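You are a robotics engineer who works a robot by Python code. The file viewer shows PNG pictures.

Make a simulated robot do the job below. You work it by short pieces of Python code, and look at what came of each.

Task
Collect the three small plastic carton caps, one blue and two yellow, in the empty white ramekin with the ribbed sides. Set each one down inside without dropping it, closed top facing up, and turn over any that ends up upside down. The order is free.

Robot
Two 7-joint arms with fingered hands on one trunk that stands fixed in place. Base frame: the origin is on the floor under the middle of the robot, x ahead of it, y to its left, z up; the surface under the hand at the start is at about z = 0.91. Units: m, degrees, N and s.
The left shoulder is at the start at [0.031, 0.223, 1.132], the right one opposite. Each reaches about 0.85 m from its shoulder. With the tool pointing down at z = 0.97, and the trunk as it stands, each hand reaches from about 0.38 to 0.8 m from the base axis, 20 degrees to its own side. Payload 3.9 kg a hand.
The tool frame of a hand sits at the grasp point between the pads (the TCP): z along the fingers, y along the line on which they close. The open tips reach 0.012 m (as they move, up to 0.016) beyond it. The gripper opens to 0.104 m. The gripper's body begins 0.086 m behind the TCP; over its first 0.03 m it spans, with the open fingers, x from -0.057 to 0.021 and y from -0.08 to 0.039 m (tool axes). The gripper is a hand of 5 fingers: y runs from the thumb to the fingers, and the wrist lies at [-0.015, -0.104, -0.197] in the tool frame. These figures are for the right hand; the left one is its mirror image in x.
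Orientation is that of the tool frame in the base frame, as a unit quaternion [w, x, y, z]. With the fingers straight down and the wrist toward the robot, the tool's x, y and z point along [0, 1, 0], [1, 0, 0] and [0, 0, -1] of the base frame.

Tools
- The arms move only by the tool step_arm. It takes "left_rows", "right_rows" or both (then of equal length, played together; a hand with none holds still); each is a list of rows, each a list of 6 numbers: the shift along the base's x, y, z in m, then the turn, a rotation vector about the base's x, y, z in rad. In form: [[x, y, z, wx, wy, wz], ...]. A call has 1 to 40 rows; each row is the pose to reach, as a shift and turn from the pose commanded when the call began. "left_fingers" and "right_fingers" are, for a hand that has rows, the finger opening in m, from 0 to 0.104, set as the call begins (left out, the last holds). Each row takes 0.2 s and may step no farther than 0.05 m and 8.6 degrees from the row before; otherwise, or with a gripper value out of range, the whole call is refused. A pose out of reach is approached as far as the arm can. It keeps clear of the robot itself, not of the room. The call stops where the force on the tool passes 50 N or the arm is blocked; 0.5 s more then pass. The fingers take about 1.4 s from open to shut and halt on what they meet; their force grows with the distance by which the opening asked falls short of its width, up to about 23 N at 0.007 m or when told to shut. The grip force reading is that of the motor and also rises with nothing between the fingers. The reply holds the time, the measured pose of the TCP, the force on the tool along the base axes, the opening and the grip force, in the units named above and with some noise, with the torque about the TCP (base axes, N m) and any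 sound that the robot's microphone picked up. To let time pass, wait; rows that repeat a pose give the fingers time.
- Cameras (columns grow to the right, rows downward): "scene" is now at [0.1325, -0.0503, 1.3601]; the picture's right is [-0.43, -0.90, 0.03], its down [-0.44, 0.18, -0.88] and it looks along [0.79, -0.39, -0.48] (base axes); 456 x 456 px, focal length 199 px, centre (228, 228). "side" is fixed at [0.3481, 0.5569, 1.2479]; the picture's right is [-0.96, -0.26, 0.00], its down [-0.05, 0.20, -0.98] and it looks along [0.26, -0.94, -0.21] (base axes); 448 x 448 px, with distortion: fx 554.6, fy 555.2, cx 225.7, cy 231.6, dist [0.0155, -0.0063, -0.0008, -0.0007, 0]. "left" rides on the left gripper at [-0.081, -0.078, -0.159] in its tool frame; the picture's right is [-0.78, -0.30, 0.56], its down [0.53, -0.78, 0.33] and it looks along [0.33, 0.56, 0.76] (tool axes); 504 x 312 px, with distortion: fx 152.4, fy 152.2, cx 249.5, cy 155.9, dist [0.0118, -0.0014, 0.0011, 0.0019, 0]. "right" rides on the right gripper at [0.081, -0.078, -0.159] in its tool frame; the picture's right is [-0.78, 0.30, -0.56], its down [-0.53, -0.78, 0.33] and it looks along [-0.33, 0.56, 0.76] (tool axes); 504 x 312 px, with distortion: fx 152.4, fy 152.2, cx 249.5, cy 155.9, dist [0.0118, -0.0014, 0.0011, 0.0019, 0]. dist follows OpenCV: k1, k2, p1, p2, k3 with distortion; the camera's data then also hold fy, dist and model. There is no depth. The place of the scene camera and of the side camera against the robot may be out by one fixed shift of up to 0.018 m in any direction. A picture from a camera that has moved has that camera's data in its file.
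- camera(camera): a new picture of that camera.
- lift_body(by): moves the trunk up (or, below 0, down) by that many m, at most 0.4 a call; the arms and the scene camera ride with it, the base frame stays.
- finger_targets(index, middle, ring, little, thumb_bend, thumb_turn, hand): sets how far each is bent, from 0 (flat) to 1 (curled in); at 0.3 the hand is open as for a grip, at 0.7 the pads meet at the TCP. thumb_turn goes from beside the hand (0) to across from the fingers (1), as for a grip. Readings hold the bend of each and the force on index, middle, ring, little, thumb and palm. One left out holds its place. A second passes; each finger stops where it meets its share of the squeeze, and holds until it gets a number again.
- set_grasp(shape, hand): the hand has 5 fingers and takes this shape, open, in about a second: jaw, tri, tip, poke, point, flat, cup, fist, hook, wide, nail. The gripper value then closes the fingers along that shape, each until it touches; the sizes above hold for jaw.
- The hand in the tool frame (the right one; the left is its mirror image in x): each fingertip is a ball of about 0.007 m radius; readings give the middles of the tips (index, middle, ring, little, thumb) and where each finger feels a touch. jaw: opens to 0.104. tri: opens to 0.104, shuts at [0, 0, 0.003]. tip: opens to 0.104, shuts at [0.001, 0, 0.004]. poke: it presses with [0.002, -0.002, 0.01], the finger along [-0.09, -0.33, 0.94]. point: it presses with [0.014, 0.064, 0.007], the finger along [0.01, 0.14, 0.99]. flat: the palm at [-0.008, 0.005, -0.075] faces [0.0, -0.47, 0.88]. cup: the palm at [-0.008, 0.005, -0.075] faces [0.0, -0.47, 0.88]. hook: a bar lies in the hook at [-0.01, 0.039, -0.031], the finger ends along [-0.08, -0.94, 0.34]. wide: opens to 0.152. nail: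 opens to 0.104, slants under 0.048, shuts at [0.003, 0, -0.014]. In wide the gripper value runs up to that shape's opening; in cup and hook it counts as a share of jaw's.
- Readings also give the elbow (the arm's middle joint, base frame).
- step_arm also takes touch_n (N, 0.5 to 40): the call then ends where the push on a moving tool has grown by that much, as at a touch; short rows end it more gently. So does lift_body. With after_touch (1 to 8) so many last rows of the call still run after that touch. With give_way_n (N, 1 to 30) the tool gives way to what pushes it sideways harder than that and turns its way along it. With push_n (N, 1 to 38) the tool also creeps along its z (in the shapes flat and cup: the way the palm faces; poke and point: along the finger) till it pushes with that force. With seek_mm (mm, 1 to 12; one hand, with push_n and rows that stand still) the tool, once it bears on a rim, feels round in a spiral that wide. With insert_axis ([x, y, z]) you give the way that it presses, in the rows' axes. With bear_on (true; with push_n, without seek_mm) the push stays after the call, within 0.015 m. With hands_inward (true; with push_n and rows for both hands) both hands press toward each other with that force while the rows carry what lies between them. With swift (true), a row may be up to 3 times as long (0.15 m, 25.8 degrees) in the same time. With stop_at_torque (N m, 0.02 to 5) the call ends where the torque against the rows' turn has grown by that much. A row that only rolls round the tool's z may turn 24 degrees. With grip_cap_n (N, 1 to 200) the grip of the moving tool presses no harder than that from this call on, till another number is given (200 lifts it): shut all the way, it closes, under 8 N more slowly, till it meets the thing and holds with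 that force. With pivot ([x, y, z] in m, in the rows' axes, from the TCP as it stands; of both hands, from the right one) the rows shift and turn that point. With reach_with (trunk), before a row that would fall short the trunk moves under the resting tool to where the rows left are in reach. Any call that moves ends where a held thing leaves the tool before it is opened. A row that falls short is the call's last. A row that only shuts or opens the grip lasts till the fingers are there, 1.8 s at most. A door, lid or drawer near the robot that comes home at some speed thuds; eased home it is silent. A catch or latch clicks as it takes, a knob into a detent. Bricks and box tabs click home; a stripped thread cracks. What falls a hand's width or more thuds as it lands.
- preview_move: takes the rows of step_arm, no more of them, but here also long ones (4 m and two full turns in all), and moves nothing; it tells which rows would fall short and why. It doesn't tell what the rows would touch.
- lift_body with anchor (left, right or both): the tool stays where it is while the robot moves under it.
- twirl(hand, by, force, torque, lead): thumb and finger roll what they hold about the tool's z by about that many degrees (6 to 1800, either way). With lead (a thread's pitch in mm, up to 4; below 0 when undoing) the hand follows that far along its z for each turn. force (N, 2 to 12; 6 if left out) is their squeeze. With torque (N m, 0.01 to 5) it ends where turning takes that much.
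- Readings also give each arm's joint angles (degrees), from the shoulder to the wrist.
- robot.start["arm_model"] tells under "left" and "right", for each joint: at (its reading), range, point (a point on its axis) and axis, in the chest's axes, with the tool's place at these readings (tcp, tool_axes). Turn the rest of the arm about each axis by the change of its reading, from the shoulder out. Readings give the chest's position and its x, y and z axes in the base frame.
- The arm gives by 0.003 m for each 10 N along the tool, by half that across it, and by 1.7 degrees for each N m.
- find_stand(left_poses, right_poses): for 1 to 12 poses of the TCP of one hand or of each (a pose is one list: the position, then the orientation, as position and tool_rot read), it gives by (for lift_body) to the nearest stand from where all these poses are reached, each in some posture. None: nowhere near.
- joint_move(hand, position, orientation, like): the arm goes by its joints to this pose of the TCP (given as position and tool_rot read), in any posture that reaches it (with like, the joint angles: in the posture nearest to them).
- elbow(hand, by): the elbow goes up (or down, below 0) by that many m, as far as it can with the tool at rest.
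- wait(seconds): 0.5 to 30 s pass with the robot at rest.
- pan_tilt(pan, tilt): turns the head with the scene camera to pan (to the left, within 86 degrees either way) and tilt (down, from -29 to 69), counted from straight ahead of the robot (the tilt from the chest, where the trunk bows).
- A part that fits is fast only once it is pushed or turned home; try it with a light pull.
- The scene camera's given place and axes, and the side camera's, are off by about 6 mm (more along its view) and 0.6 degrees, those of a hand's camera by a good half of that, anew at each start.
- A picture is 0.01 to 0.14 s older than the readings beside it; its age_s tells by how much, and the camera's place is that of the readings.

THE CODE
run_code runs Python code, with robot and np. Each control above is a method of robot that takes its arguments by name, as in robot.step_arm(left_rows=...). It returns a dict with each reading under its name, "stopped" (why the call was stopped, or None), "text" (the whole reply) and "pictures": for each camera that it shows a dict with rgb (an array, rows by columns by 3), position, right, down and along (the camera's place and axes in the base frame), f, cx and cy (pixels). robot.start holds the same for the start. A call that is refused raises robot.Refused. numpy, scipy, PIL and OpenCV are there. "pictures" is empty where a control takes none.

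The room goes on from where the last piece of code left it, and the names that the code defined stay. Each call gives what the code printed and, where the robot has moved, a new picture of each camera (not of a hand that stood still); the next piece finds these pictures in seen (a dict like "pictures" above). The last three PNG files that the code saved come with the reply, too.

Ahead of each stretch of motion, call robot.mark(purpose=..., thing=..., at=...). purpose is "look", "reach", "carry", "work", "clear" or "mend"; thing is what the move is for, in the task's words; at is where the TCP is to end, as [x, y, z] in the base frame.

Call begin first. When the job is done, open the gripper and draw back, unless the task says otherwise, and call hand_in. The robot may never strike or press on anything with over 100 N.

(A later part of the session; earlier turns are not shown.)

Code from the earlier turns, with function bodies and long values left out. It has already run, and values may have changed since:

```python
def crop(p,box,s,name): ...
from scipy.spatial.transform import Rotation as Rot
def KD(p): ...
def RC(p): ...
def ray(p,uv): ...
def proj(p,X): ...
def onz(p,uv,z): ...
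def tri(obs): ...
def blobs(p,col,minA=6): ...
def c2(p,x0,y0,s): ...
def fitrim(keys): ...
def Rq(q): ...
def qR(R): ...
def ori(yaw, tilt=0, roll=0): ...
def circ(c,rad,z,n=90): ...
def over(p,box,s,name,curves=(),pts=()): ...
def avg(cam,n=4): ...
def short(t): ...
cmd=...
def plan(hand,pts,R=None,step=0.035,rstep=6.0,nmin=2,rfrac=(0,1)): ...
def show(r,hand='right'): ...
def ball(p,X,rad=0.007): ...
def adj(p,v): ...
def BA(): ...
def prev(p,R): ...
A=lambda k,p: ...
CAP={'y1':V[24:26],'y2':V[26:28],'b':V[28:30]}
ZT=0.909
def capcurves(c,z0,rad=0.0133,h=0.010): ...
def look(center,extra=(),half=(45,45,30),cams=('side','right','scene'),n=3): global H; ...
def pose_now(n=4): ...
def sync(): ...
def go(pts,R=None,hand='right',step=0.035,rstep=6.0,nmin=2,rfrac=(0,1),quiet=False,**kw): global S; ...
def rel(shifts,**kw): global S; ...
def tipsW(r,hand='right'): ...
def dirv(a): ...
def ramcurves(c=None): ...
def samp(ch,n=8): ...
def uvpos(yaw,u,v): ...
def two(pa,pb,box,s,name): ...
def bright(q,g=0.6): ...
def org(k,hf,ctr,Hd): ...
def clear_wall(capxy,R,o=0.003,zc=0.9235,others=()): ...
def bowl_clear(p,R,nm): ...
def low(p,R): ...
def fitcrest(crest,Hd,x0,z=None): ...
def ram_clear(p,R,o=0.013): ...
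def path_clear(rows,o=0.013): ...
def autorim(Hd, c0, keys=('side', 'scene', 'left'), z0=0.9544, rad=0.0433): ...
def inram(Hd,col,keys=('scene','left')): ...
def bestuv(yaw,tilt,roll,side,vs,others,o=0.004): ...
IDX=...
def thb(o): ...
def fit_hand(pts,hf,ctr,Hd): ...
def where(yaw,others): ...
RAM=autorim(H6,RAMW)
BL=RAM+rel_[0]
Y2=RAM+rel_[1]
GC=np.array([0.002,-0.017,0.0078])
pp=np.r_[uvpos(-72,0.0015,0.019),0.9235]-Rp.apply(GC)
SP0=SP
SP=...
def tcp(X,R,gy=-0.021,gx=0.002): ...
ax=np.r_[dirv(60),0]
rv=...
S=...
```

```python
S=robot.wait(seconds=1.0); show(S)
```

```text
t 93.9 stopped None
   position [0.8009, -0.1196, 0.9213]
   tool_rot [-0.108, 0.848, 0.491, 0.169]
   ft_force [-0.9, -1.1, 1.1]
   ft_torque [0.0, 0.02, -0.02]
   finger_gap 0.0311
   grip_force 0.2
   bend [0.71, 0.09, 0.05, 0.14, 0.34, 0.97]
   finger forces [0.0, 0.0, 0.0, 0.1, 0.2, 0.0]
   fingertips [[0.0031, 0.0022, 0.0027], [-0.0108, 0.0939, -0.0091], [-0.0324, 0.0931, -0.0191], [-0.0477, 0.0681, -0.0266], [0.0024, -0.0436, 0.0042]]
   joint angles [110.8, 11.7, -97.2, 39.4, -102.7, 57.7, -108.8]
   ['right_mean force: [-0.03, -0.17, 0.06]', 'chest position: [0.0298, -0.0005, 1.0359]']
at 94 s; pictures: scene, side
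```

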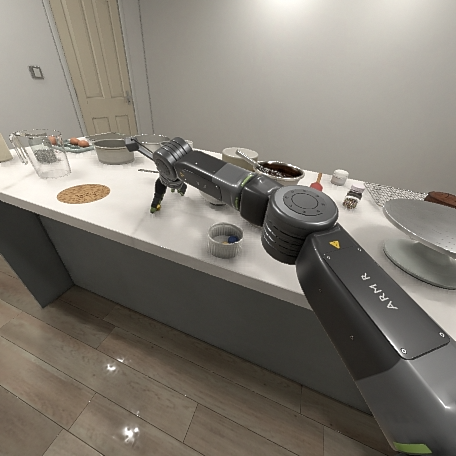

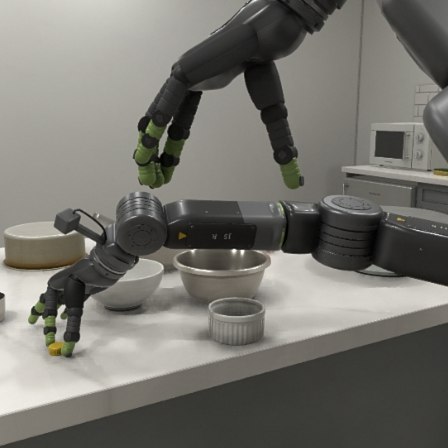

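```python
for i in range(4):
    S=robot.wait(seconds=1.5 if i==0 else 1.0); print(S['right_finger_gap'],S['right_finger forces'],S['right_fingertips'][4],S['right_bend'])
    if S['right_finger forces'][0]>1.5: break
show(S)
look([*CAP['y1'],0.92],capcurves(CAP['y1'],ZT),half=(40,35),cams=('side','right'))
```

```text
0.0318 [0.0, 0.0, 0.0, 0.0, 0.2, 0.1] [0.0019, -0.0448, 0.0042] [0.71, 0.09, 0.05, 0.14, 0.34, 0.97]
0.0318 [0.1, 0.1, 0.1, 0.0, 0.2, 0.1] [0.0019, -0.0448, 0.0042] [0.71, 0.09, 0.05, 0.14, 0.34, 0.97]
0.0318 [0.1, 0.0, 0.0, 0.0, 0.2, 0.1] [0.0019, -0.0448, 0.0042] [0.71, 0.09, 0.05, 0.14, 0.34, 0.97]
0.0318 [0.0, 0.0, 0.1, 0.0, 0.2, 0.1] [0.0019, -0.0448, 0.0042] [0.71, 0.09, 0.05, 0.14, 0.34, 0.97]
t 98.4 stopped None
   position [0.801, -0.1196, 0.9211]
   tool_rot [-0.108, 0.848, 0.491, 0.169]
   ft_force [0.5, -0.3, 0.2]
   ft_torque [-0.02, 0.03, 0.0]
   finger_gap 0.0318
   grip_force 0.2
   bend [0.71, 0.09, 0.05, 0.14, 0.34, 0.97]
   finger forces [0.0, 0.0, 0.1, 0.0, 0.2, 0.1]
   fingertips [[0.0031, 0.0022, 0.0027], [-0.0108, 0.0939, -0.0091], [-0.0324, 0.0931, -0.0191], [-0.0477, 0.0681, -0.0266], [0.0019, -0.0448, 0.0042]]
   joint angles [110.8, 11.7, -97.2, 39.4, -102.7, 57.7, -108.8]
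   ['right_mean force: [0.49, -0.07, 0.54]', 'chest position: [0.0299, -0.0005, 1.0359]']
at 98 s; pictures: scene, side, a.png, b.png
```

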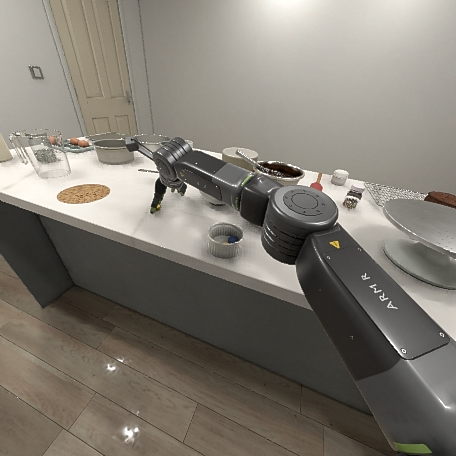

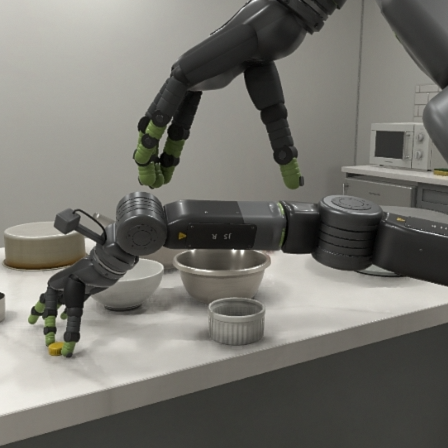

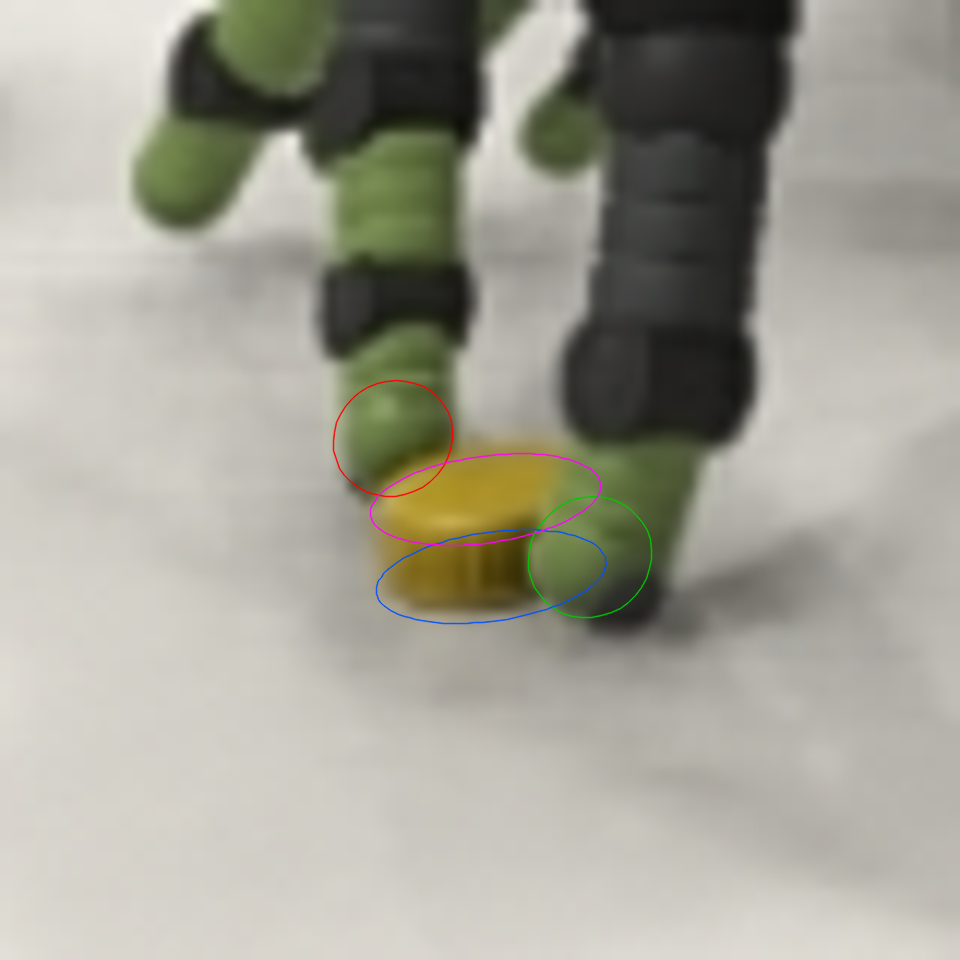

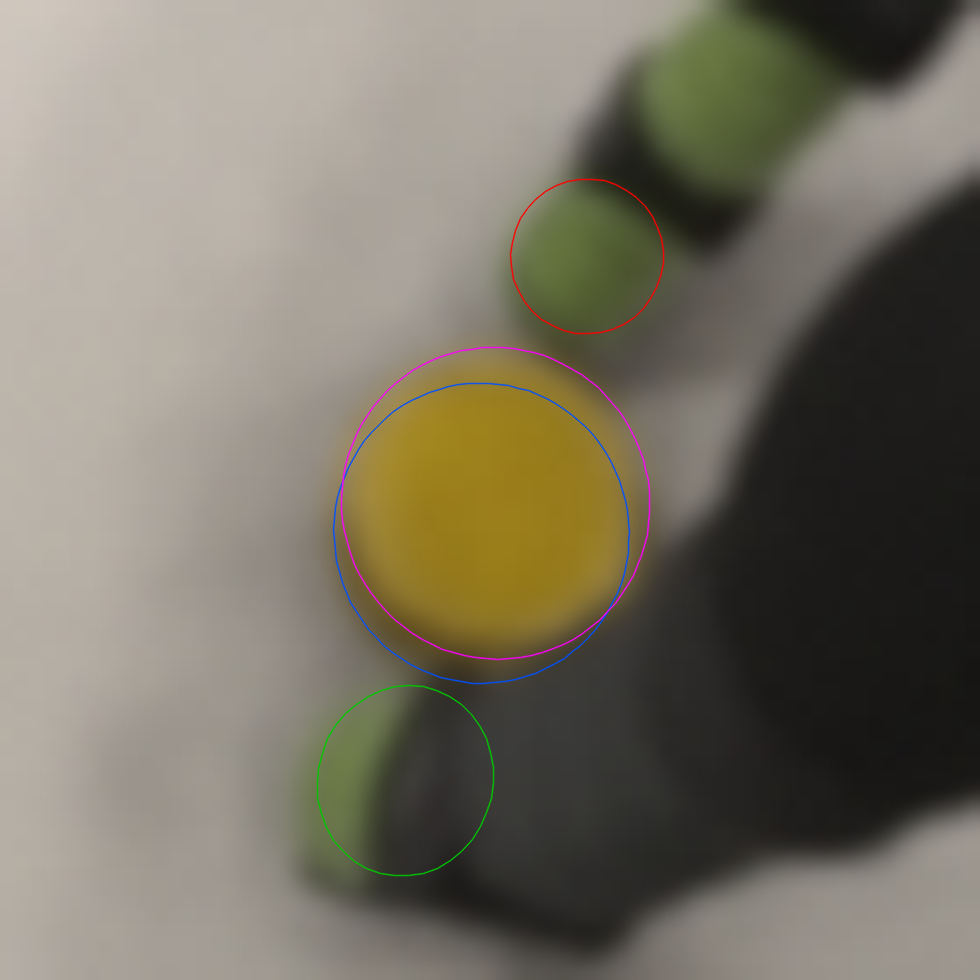

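```python
S=robot.step_arm(right_rows=[[0,0,0,0,0,0]],grip_cap_n=10); show(S)
if S['right_finger forces'][0]<1.5:
    S=robot.finger_targets(thumb_bend=0.62,hand='right'); show(S)
look([*CAP['y1'],0.92],capcurves(CAP['y1'],ZT),half=(40,35),cams=('side','right'))
```

```text
t 98.7 stopped None
   position [0.801, -0.1196, 0.9211]
   tool_rot [-0.108, 0.848, 0.491, 0.169]
   ft_force [0.0, -0.4, -0.5]
   ft_torque [0.02, 0.04, 0.0]
   finger_gap 0.0318
   grip_force 0.3
   bend [0.71, 0.09, 0.05, 0.14, 0.34, 0.97]
   finger forces [0.1, 0.0, 0.1, 0.0, 0.3, 0.1]
   fingertips [[0.0031, 0.0022, 0.0027], [-0.0108, 0.0939, -0.0091], [-0.0324, 0.0931, -0.0191], [-0.0477, 0.0681, -0.0266], [0.0019, -0.0448, 0.0042]]
   joint angles [110.8, 11.7, -97.2, 39.4, -102.7, 57.7, -108.8]
   ['right_mean force: [-0.21, 0.43, -0.24]', "right joints allow a turn about the tool's z of: [20.0, -40.0]", 'chest position: [0.0299, -0.0005, 1.0359]']
t 99.8 stopped None
   position [0.7994, -0.1211, 0.9242]
   tool_rot [-0.111, 0.848, 0.489, 0.169]
   ft_force [0.5, -0.9, 2.5]
   ft_torque [0.09, 0.05, 0.01]
   finger_gap 0.0245
   grip_force 3.0
   bend [0.71, 0.09, 0.05, 0.13, 0.34, 0.97]
   finger forces [1.4, 0.1, 0.0, 0.0, 3.9, 0.0]
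   fingertips [[0.0022, 0.0035, 0.0032], [-0.0108, 0.0939, -0.0091], [-0.0324, 0.0931, -0.0191], [-0.0479, 0.0678, -0.0277], [0.004, -0.0357, 0.0065]]
   joint angles [110.8, 11.7, -97.1, 39.2, -102.5, 57.8, -109.0]
   ['right_mean force: [-0.26, 0.0, 1.34]', 'right_touch: [[0.0035, -0.003, 0.0037], -, -, -, [-0.0006, -0.0368, 0.0108]]', 'chest position: [0.0295, -0.0005, 1.0359]']
at 100 s; pictures: scene, right, side, a.png, b.png
```

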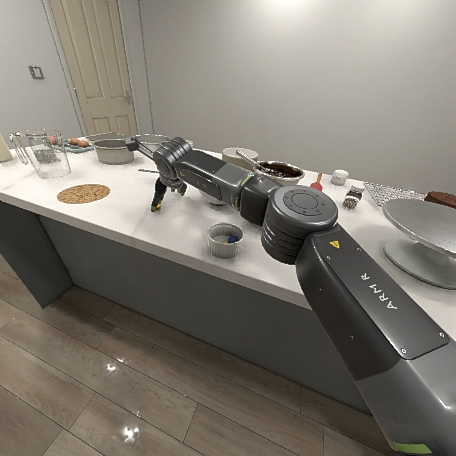

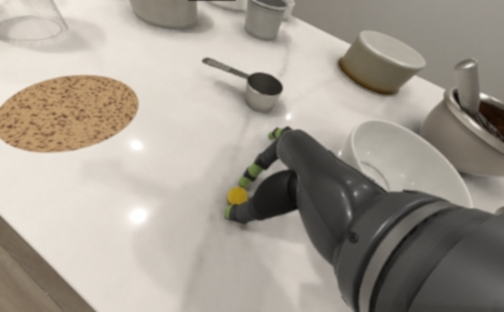

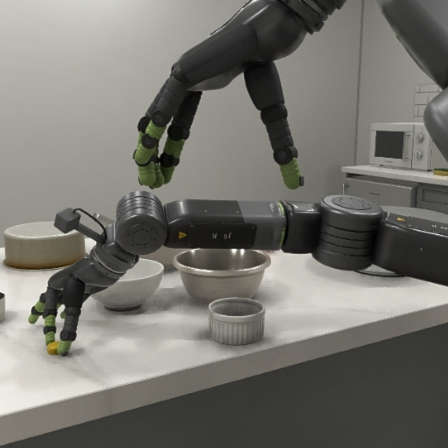

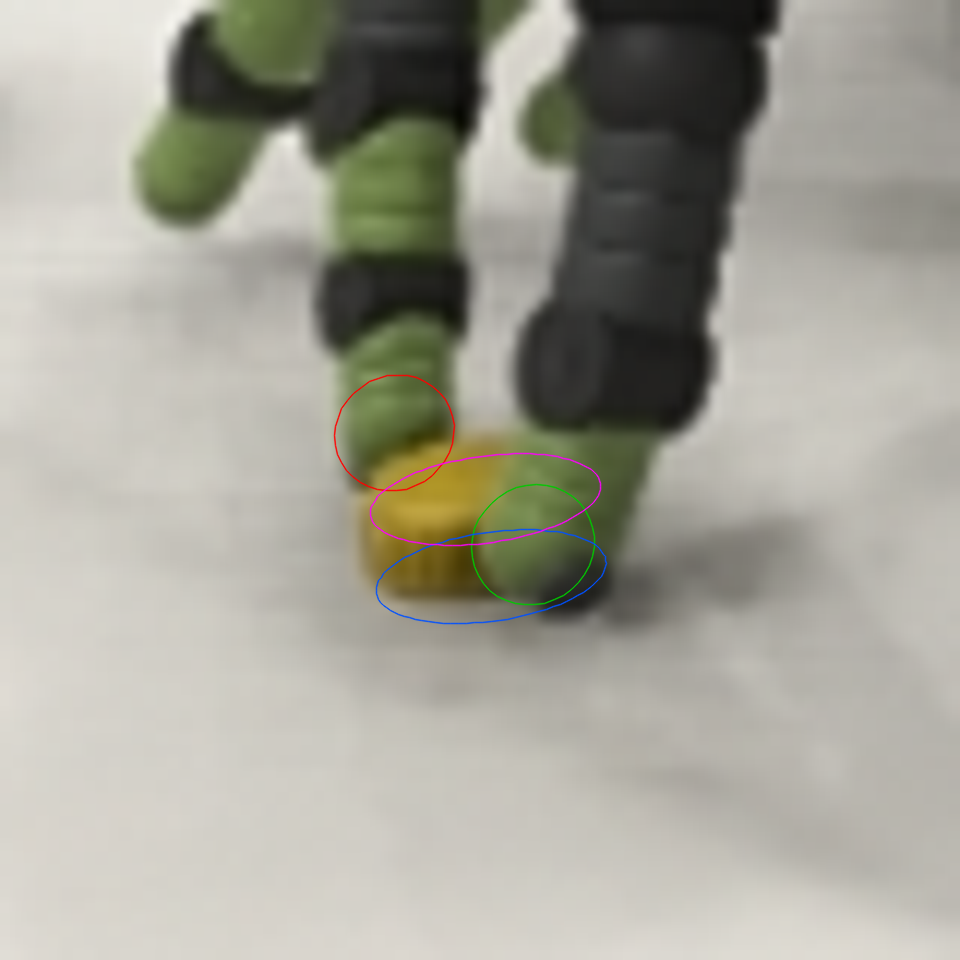

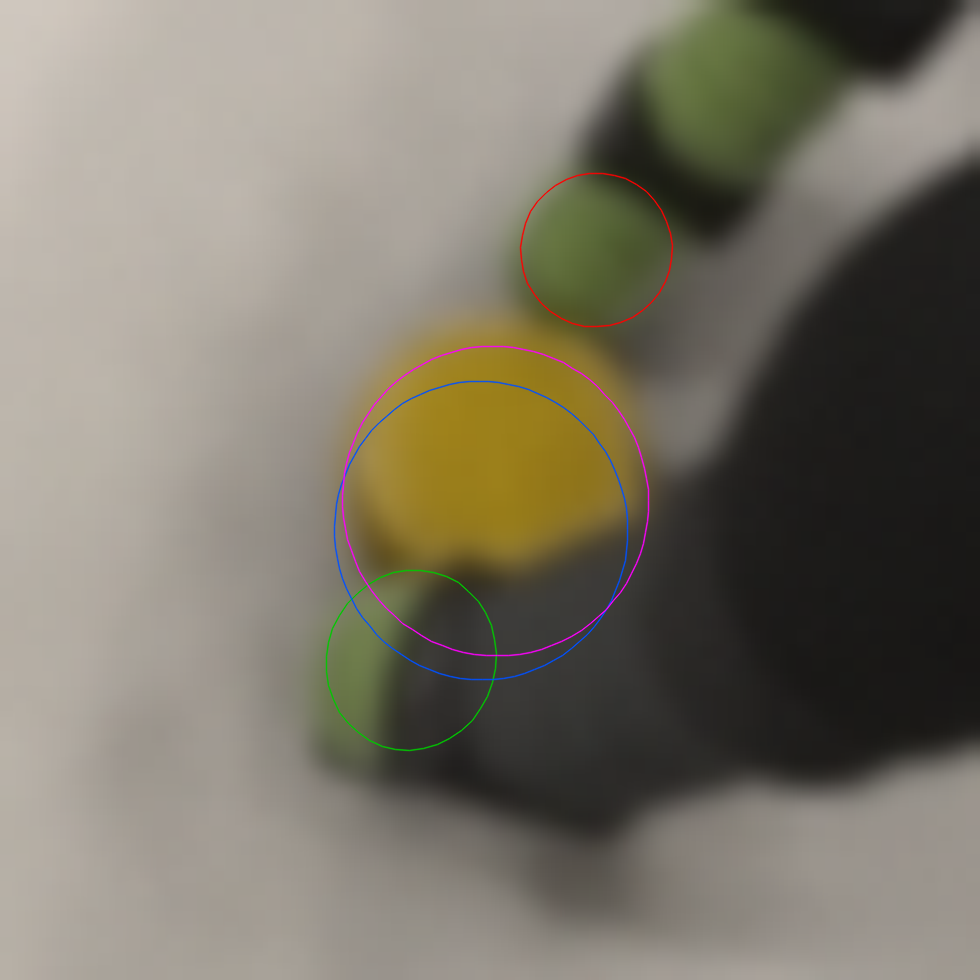

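```python
robot.mark(purpose="carry",thing="yellow carton cap",at=list(pp.round(4)))
rel([[0,0,z_] for z_ in (0.0015,0.003,0.006,0.012,0.021,0.03)],grip_cap_n=7)
p,R=sync(); G=p+R.apply([0.0015,-0.016,0.008])
look(G,[circ(G,.013,G[2]-.005),circ(G,.013,G[2]+.005)],half=(40,35,25))
```

```text
t 101.4 stopped None
   position [0.8006, -0.1182, 0.9511]
   tool_rot [-0.108, 0.849, 0.489, 0.169]
   ft_force [0.0, 0.9, 0.2]
   ft_torque [-0.01, 0.02, -0.01]
   finger_gap 0.0239
   grip_force 1.6
   bend [0.71, 0.09, 0.05, 0.12, 0.35, 0.97]
   finger forces [1.9, 0.1, 0.0, 0.0, 1.8, 0.1]
   fingertips [[0.0028, 0.0043, 0.0032], [-0.0108, 0.0939, -0.0091], [-0.0324, 0.0931, -0.0191], [-0.0484, 0.0695, -0.0282], [0.0024, -0.0347, 0.0053]]
   joint angles [113.0, 10.2, -96.0, 36.3, -101.1, 60.2, -111.6]
   ['right_touch: [[0.0031, -0.002, 0.0032], -, -, -, [0.0016, -0.0286, 0.0059]]', "right joints allow a turn about the tool's z of: [10.0, -40.0]", 'chest position: [0.0298, -0.0005, 1.0359]']
   settled [ 0.7989 -0.1163  0.9514]
at 101 s; pictures: scene, right, side, a.png, b.png, c.png
```

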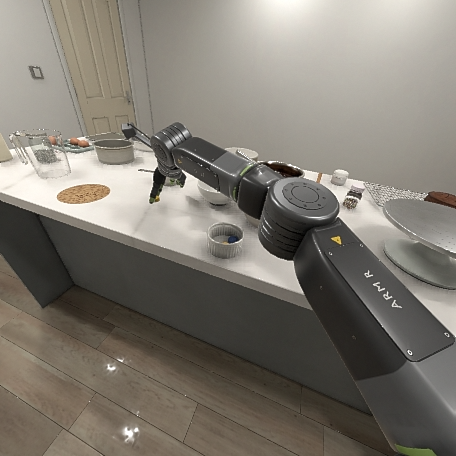

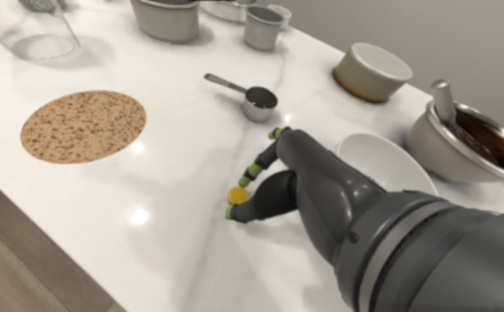

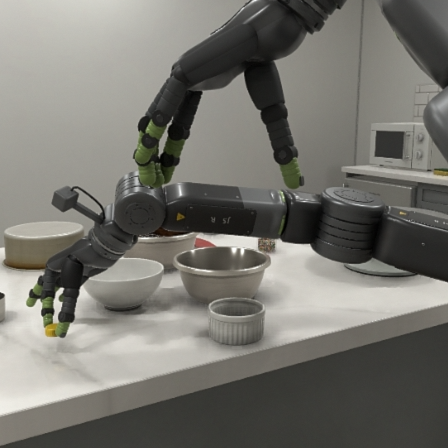

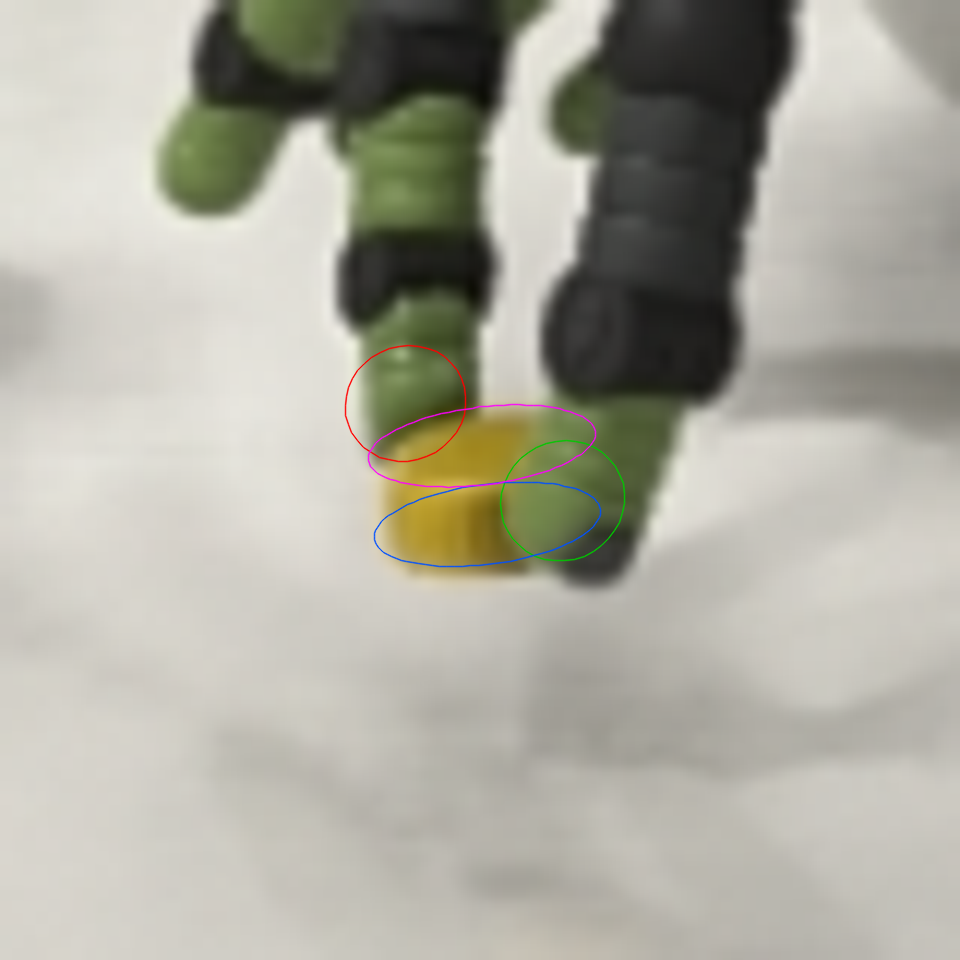

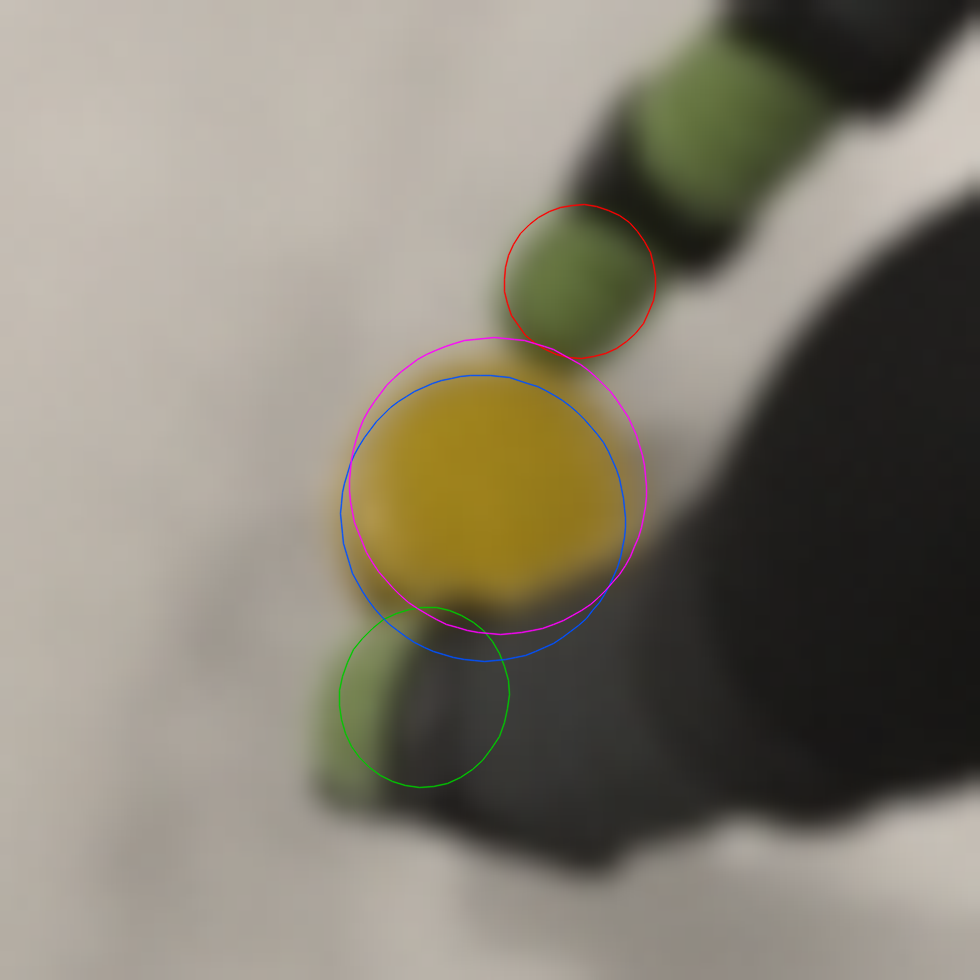

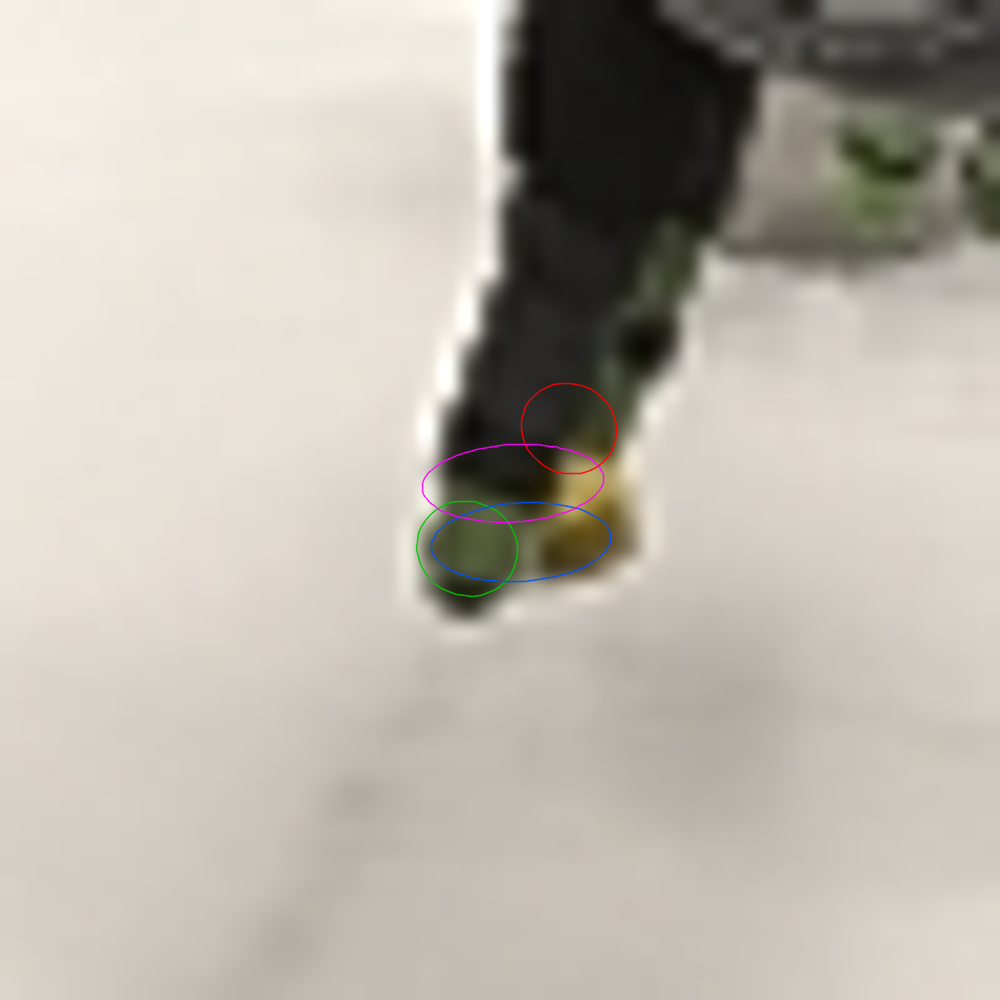

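```python
print(RAM,BL,Y2,GC)
print(SP)
print(SP0)
show(S)
print(S['text'])
```

```text
[ 0.5483 -0.2361] [ 0.55077921 -0.26038482] [ 0.53740537 -0.23025303] [ 0.002  -0.017   0.0078]
[[((-0.009, 0.03, -0.073), 0.009), ((-0.01, 0.07, -0.053), 0.009), ((-0.0105, 0.092, -0.033), 0.008), ((-0.0107, 0.105, -0.018), 0.007)], [((-0.026, 0.026, -0.075), 0.009), ((-0.029, 0.065, -0.057), 0.009), ((-0.032, 0.087, -0.038), 0.008), ((-0.034, 0.099, -0.023), 0.007)], [((-0.043, 0.018, -0.08), 0.009), ((-0.047, 0.052, -0.066), 0.009), ((-0.051, 0.07, -0.05), 0.008), ((-0.053, 0.081, -0.038), 0.007)]]
[[((-0.009, 0.03, -0.073), 0.009), ((-0.01, 0.065, -0.046), 0.009), ((-0.0105, 0.08, -0.02), 0.008), ((-0.0107, 0.0855, -0.003), 0.007)], [((-0.026, 0.026, -0.075), 0.009), ((-0.028, 0.06, -0.05), 0.009), ((-0.03, 0.075, -0.025), 0.008), ((-0.031, 0.08, -0.008), 0.007)], [((-0.043, 0.018, -0.08), 0.009), ((-0.045, 0.048, -0.06), 0.009), ((-0.047, 0.061, -0.04), 0.008), ((-0.048, 0.066, -0.025), 0.007)]]
t 101.4 stopped None
   position [0.8006, -0.1182, 0.9511]
   tool_rot [-0.108, 0.849, 0.489, 0.169]
   ft_force [0.0, 0.9, 0.2]
   ft_torque [-0.01, 0.02, -0.01]
   finger_gap 0.0239
   grip_force 1.6
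   bend [0.71, 0.09, 0.05, 0.12, 0.35, 0.97]
   finger forces [1.9, 0.1, 0.0, 0.0, 1.8, 0.1]
   fingertips [[0.0028, 0.0043, 0.0032], [-0.0108, 0.0939, -0.0091], [-0.0324, 0.0931, -0.0191], [-0.0484, 0.0695, -0.0282], [0.0024, -0.0347, 0.0053]]
   joint angles [113.0, 10.2, -96.0, 36.3, -101.1, 60.2, -111.6]
   ['right_touch: [[0.0031, -0.002, 0.0032], -, -, -, [0.0016, -0.0286, 0.0059]]', "right joints allow a turn about the tool's z of: [10.0, -40.0]", 'chest position: [0.0298, -0.0005, 1.0359]']
clock: 101.4
left_position: [0.4779, 0.0977, 1.1982]
left_tool_rot: [-0.001, 0.707, 0.707, -0.001]
left_ft_force: [0.1, 0.2, 0.1]
left_ft_torque: [-0.01, -0.02, 0.01]
left_finger_gap: 0.1038
left_grip_force: 0.1
left_shape: jaw
left_bend: [0.3, 0.3, 0.3, 0.3, 0.3, 0.97]
left_finger forces: [0.0, 0.0, 0.0, 0.1, 0.1, 0.0]
left_fingertips: [[-0.0058, 0.0581, 0.0025], [0.0111, 0.0588, 0.0041], [0.0273, 0.0603, -0.0005], [0.0433, 0.0569, -0.0192], [0.0003, -0.0585, 0.0024]]
left_joint angles: [147.7, 27.4, -83.5, 85.4, -82.6, 101.3, -120.8]
left_elbow: [0.2705, 0.356, 1.2432]
right_position: [0.8006, -0.1182, 0.9511]
right_tool_rot: [-0.108, 0.849, 0.489, 0.169]
right_ft_force: [0.0, 0.9, 0.2]
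right_ft_torque: [-0.01, 0.02, -0.01]
right_finger_gap: 0.0239
right_grip_force: 1.6
right_shape: fingers
right_bend: [0.71, 0.09, 0.05, 0.12, 0.35, 0.97]
right_finger forces: [1.9, 0.1, 0.0, 0.0, 1.8, 0.1]
right_fingertips: [[0.0028, 0.0043, 0.0032], [-0.0108, 0.0939, -0.0091], [-0.0324, 0.0931, -0.0191], [-0.0484, 0.0695, -0.0282], [0.0024, -0.0347, 0.0053]]
right_touch: [[0.0031, -0.002, 0.0032], -, -, -, [0.0016, -0.0286, 0.0059]]
right_joint angles: [113.0, 10.2, -96.0, 36.3, -101.1, 60.2, -111.6]
right_elbow: [0.3868, -0.2606, 1.0908]
right joints allow a turn about the tool's z of: [10.0, -40.0]
trunk travel left (down, up): [-0.155, 0.236]
chest position: [0.0298, -0.0005, 1.0359]
chest axes: [[0.9797, 0.0, -0.2005], [0.0, 1.0, -0.0002], [0.2005, 0.0002, 0.9797]]
head pan, tilt: [-25.4, 24.7]
at 101 s; pictures: none, as the robot has not moved
```

```python
print(IDX)
print(cmd)
from PIL import Image
for k,nm in (('scene','a.png'),('side','b.png'),('right','c.png')):
    P=robot.camera(camera=k)['pictures'][k]
    im=Image.fromarray(P['rgb']); im.resize((im.width*2,im.height*2),Image.LANCZOS).save(nm)
```

```text
[((0.003, 0.0055, 0.009), 0.003), ((0.003, 0.001, 0.003), 0.006), ((0.004, 0.0075, -0.011), 0.008), ((0.005, 0.0125, -0.025), 0.0095), ((0.006, 0.015, -0.036), 0.0095), ((0.01, 0.028, -0.072), 0.009)]
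{'right': [array([ 0.79892263, -0.1162512 ,  0.95139322]), Rotation.from_matrix(array([[ 0.46576032,  0.86653344,  0.17940771],
                            [ 0.79269043, -0.49867231,  0.35066767],
                            [ 0.39333092, -0.02111232, -0.91915453]]))], 'left': [array([0.4777, 0.0958, 1.1975]), Rotation.from_matrix(array([[ 1.00030109e-06,  9.99999000e-01, -1.41442574e-03],
                            [ 9.99999000e-01,  1.00030109e-06,  1.41442574e-03],
                            [ 1.41442574e-03, -1.41442574e-03, -9.99997999e-01]]))]}
at 101 s; pictures: a.png, b.png, c.png
```

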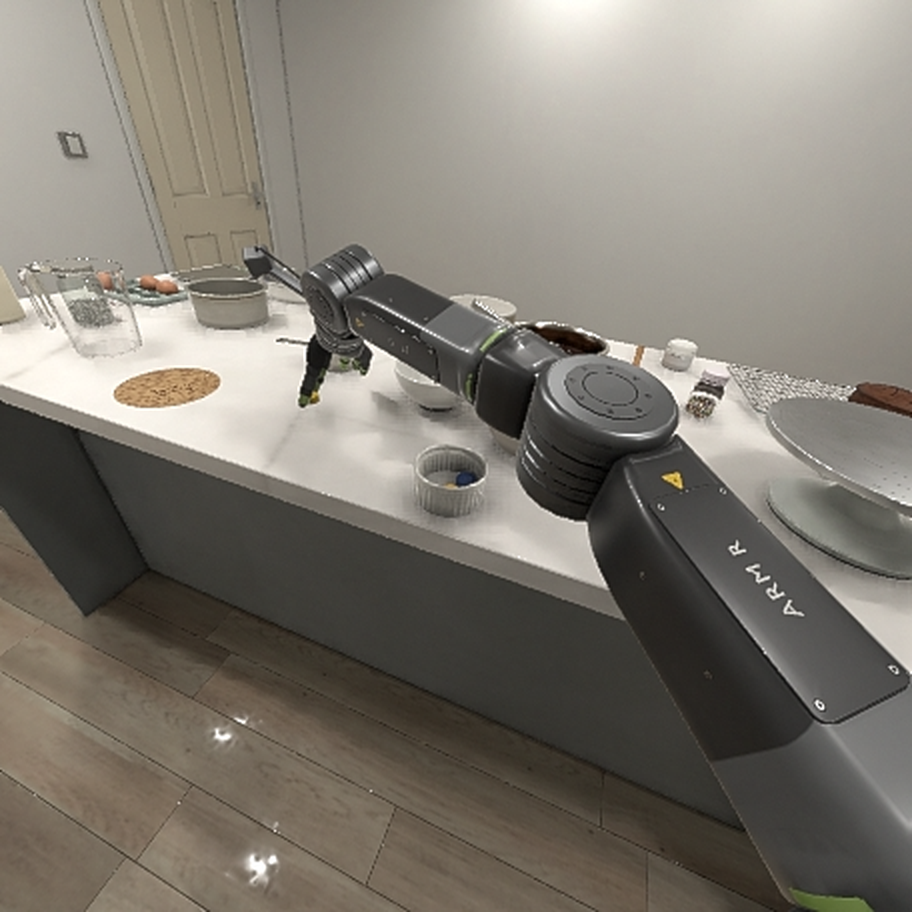

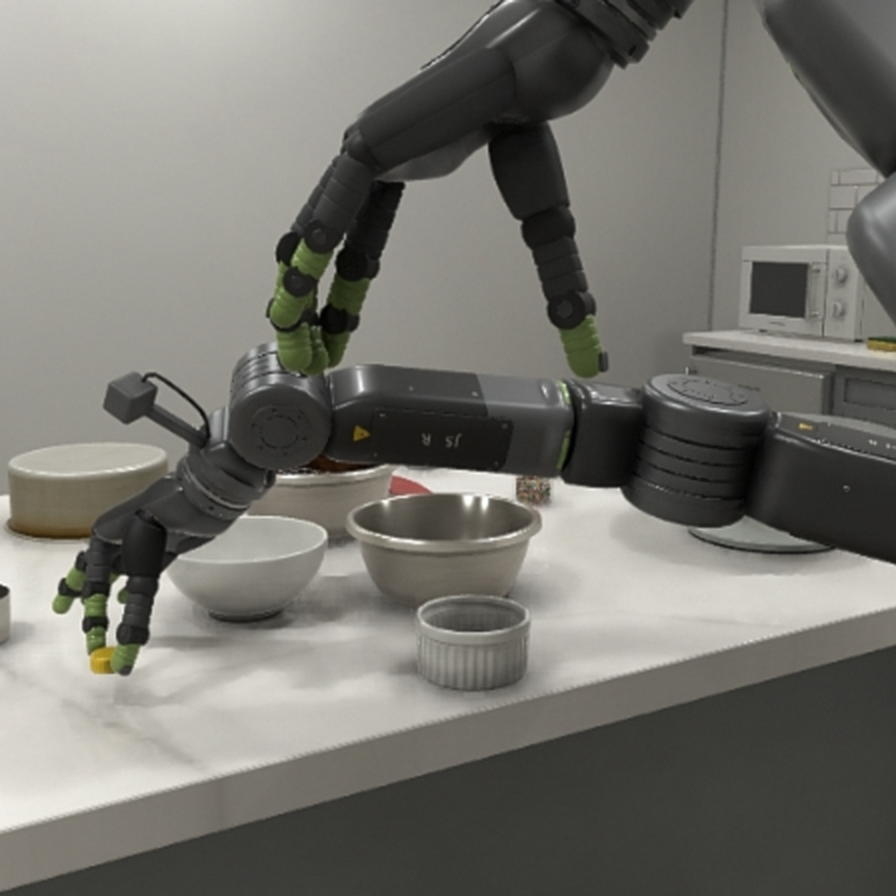

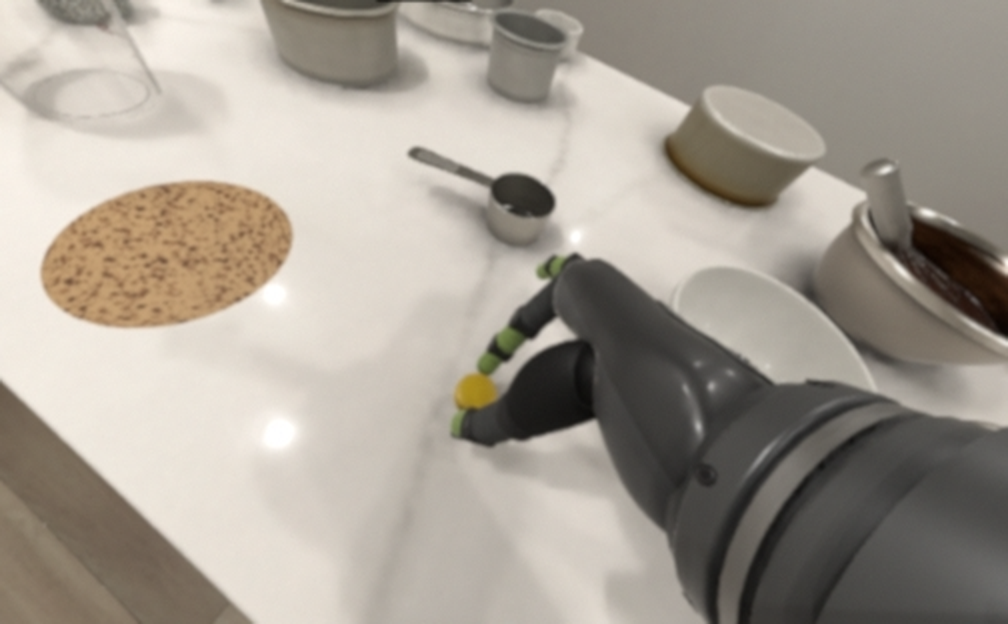

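```python
SPs=[list(c) for c in SP]
SP35=[[((-0.009,0.03,-0.073),0.009),((-0.01,0.056,-0.040),0.009),((-0.0105,0.059,-0.014),0.008),((-0.011,0.054,0.005),0.007)],
      [((-0.026,0.026,-0.075),0.009),((-0.027,0.054,-0.044),0.009),((-0.028,0.059,-0.018),0.008),((-0.028,0.055,0.002),0.007)],
      [((-0.043,0.018,-0.08),0.009),((-0.043,0.044,-0.056),0.009),((-0.043,0.052,-0.034),0.008),((-0.043,0.052,-0.017),0.007)]]
yaw3=-72
Rp=ori(yaw3,2,23)
cxy=uvpos(yaw3,0.0015,0.019)
pp=np.r_[cxy,0.9235]-Rp.apply(GC); print(cxy,pp)
zt_=Rp.apply([0,0,1]); print('tool z',zt_)
ph=np.r_[uvpos(yaw3,0.0,0.008),0.985]-Rp.apply(GC); print('hover',ph)
sync()
pts=[[0.775,-0.122,0.992],[0.66,-0.175,1.012],ph]
rows,pe,Re=plan('right',pts,Rp,0.035,6,rfrac=(0.1,0.95))
for nm,sp in (('stretched',SPs),('bent',SP35)):
    SP=sp; print(nm); 
    for l in path_clear(rows,0.0): print('  ',l)
    print(' at place', bowl_clear(pp,Rp,'steel'),bowl_clear(pp,Rp,'white'),ram_clear(pp,Rp,0),low(pp,Rp))
print(robot.preview_move(right_rows=rows)['text'])
print(prev(pp,Rp))
for r_ in bestuv(yaw3,2,23,1,[0.014,0.016,0.018,0.02,0.022],[BL,Y2],o=0.002): print(r_)
```

```text
[ 0.5668336  -0.23165526] [ 0.56736524 -0.24911169  0.93048787]
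tool z [ 0.38153461  0.09018972 -0.91994411]
hover [ 0.55644009 -0.2510843   0.99198787]
stretched
   ([0.794, -0.117, 0.964], 32.5, 174.4, 188.6)
   ([0.786, -0.119, 0.981], 31.6, 172.7, 186.8)
   ([0.772, -0.123, 0.993], 28.3, 163.6, 177.0)
   ([0.752, -0.13, 1.0], 28.0, 143.4, 159.4)
   ([0.726, -0.141, 1.006], 26.7, 115.4, 138.5)
   ([0.696, -0.156, 1.01], 31.7, 86.3, 119.1)
   ([0.666, -0.171, 1.012], 36.7, 63.5, 98.6)
   ([0.641, -0.187, 1.011], 43.8, 46.6, 77.3)
   ([0.617, -0.203, 1.009], 59.4, 34.3, 56.2)
   ([0.596, -0.218, 1.005], 80.9, 29.6, 40.7)
   ([0.579, -0.232, 1.0], 102.6, 25.8, 31.5)
   ([0.565, -0.243, 0.995], 119.7, 21.1, 26.8)
   ([0.556, -0.251, 0.992], 128.6, 17.5, 26.3)
 at place -16.1 116.9 0.2 23.8
bent
   ([0.794, -0.117, 0.964], 43.6, 174.4, 188.6)
   ([0.786, -0.119, 0.981], 45.6, 172.8, 186.8)
   ([0.772, -0.123, 0.993], 43.4, 166.7, 177.0)
   ([0.752, -0.13, 1.0], 38.3, 151.2, 159.4)
   ([0.726, -0.141, 1.006], 37.4, 129.2, 138.5)
   ([0.696, -0.156, 1.01], 39.2, 104.2, 109.9)
   ([0.666, -0.171, 1.012], 48.4, 81.8, 81.0)
   ([0.641, -0.187, 1.011], 58.9, 64.2, 60.5)
   ([0.617, -0.203, 1.009], 73.5, 51.2, 45.5)
   ([0.596, -0.218, 1.005], 90.4, 37.8, 34.9)
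   ([0.579, -0.232, 1.0], 107.0, 29.3, 30.2)
   ([0.565, -0.243, 0.995], 120.6, 24.8, 26.8)
   ([0.556, -0.251, 0.992], 128.7, 20.7, 26.3)
 at place 17.5 125.0 0.2 1.6
every row is in reach
right fingertips at the last pose, as now bent (base frame): [[0.562, -0.256, 0.99], [0.574, -0.347, 0.999], [0.551, -0.353, 1.0], [0.526, -0.336, 1.001], [0.551, -0.219, 0.986]]
every row is in reach
right fingertips at the last pose, as now bent (base frame): [[0.573, -0.254, 0.929], [0.584, -0.345, 0.937], [0.562, -0.351, 0.938], [0.537, -0.334, 0.939], [0.562, -0.217, 0.924]]
{'v': 0.014, 'u': 0.001, 'dir': 14, 'cl': [1.6, 1.5, -0.2, 16.2, 27.4, 3.2], 'gaps': [3.8, -1.4]}
{'v': 0.016, 'u': 0.001, 'dir': 14, 'cl': [1.1, 1.1, 1.5, 17.5, 28.2, 4.7], 'gaps': [5.1, 0.5]}
{'v': 0.018, 'u': 0.0015, 'dir': 13, 'cl': [0.1, 0.5, 3.1, 19.2, 28.6, 6.1], 'gaps': [6.2, 2.5]}
{'v': 0.02, 'u': 0.0015, 'dir': 14, 'cl': [-0.6, -0.6, 4.8, 20.5, 29.5, 7.8], 'gaps': [7.7, 4.4]}
{'v': 0.022, 'u': 0.0015, 'dir': 14, 'cl': [-1.4, -1.8, 6.6, 22.0, 30.5, 9.4], 'gaps': [9.2, 6.3]}
at 101 s; pictures: scene, side
```

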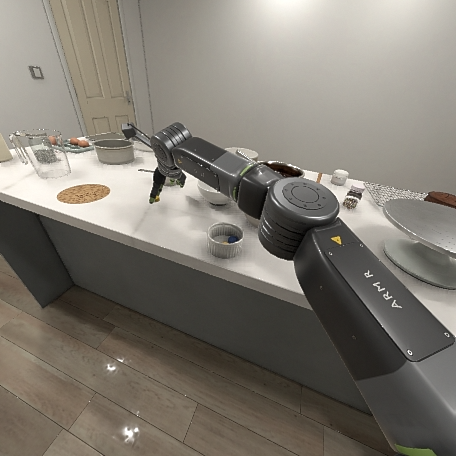

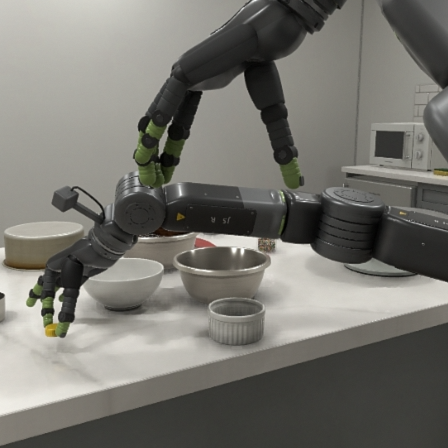

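```python
def spb(bm,br,bl):
    out=[]
    for i,b in enumerate((bm,br,bl)):
        t=(b-0.15)/0.20
        out.append([(tuple(np.array(a)*(1-t)+np.array(c)*t),ra) for (a,ra),(c,_) in zip(SP0[i],SP35[i])])
    return out
for tl in (-1,0,1,2,3):
    Rr=ori(yaw3,tl,23); p_=np.r_[cxy,0.9228]-Rr.apply(GC)
    print('tilt',tl,[ (r_['v'],r_['u'],r_['cl'][:2]) for r_ in bestuv(yaw3,tl,23,1,[0.018,0.02],[BL,Y2],o=0.002)])
    for b in (0.26,0.29,0.32):
        SP=spb(b+0.02,b,b); print('    ',b,'steel',bowl_clear(p_,Rr,'steel'),'low',low(p_,Rr)+2)
print(prev(np.r_[cxy,0.9228]-ori(yaw3,0,23).apply(GC),ori(yaw3,0,23)))
p,R=sync(); c=p+R.apply(GC)
look(c,[circ(c[:2],0.013,c[2]+0.005),circ(c[:2],0.013,c[2]-0.005)],half=(25,25,20))
```

```text
tilt -1 [(0.018, 0.0, [-0.3, -0.6]), (0.02, 0.0005, [-1.3, -1.4])]
     0.26 steel 13.3 low 2.6
     0.29 steel 14.8 low 1.4
     0.32 steel 16.2 low 0.30000000000000004
tilt 0 [(0.018, 0.0005, [-0.1, -0.2]), (0.02, 0.001, [-1.3, -1.0])]
     0.26 steel 13.6 low 4.0
     0.29 steel 15.0 low 2.8
     0.32 steel 16.4 low 1.6
tilt 1 [(0.018, 0.001, [-0.0, 0.2]), (0.02, 0.001, [-0.7, -1.0])]
     0.26 steel 13.8 low 5.5
     0.29 steel 15.3 low 4.2
     0.32 steel 16.7 low 2.9
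tilt 2 [(0.018, 0.0015, [0.1, 0.5]), (0.02, 0.0015, [-0.6, -0.6])]
     0.26 steel 14.0 low 6.9
     0.29 steel 15.6 low 5.6
     0.32 steel 17.2 low 4.3
tilt 3 [(0.018, 0.0015, [0.7, 0.4]), (0.02, 0.002, [-0.5, -0.3])]
     0.26 steel 14.1 low 8.4
     0.29 steel 15.9 low 7.0
     0.32 steel 17.6 low 5.6
every row is in reach
right fingertips at the last pose, as now bent (base frame): [[0.573, -0.255, 0.927], [0.585, -0.346, 0.933], [0.562, -0.352, 0.934], [0.537, -0.335, 0.936], [0.562, -0.217, 0.924]]
at 101 s; pictures: scene, side, a.png, b.png, c.png
```

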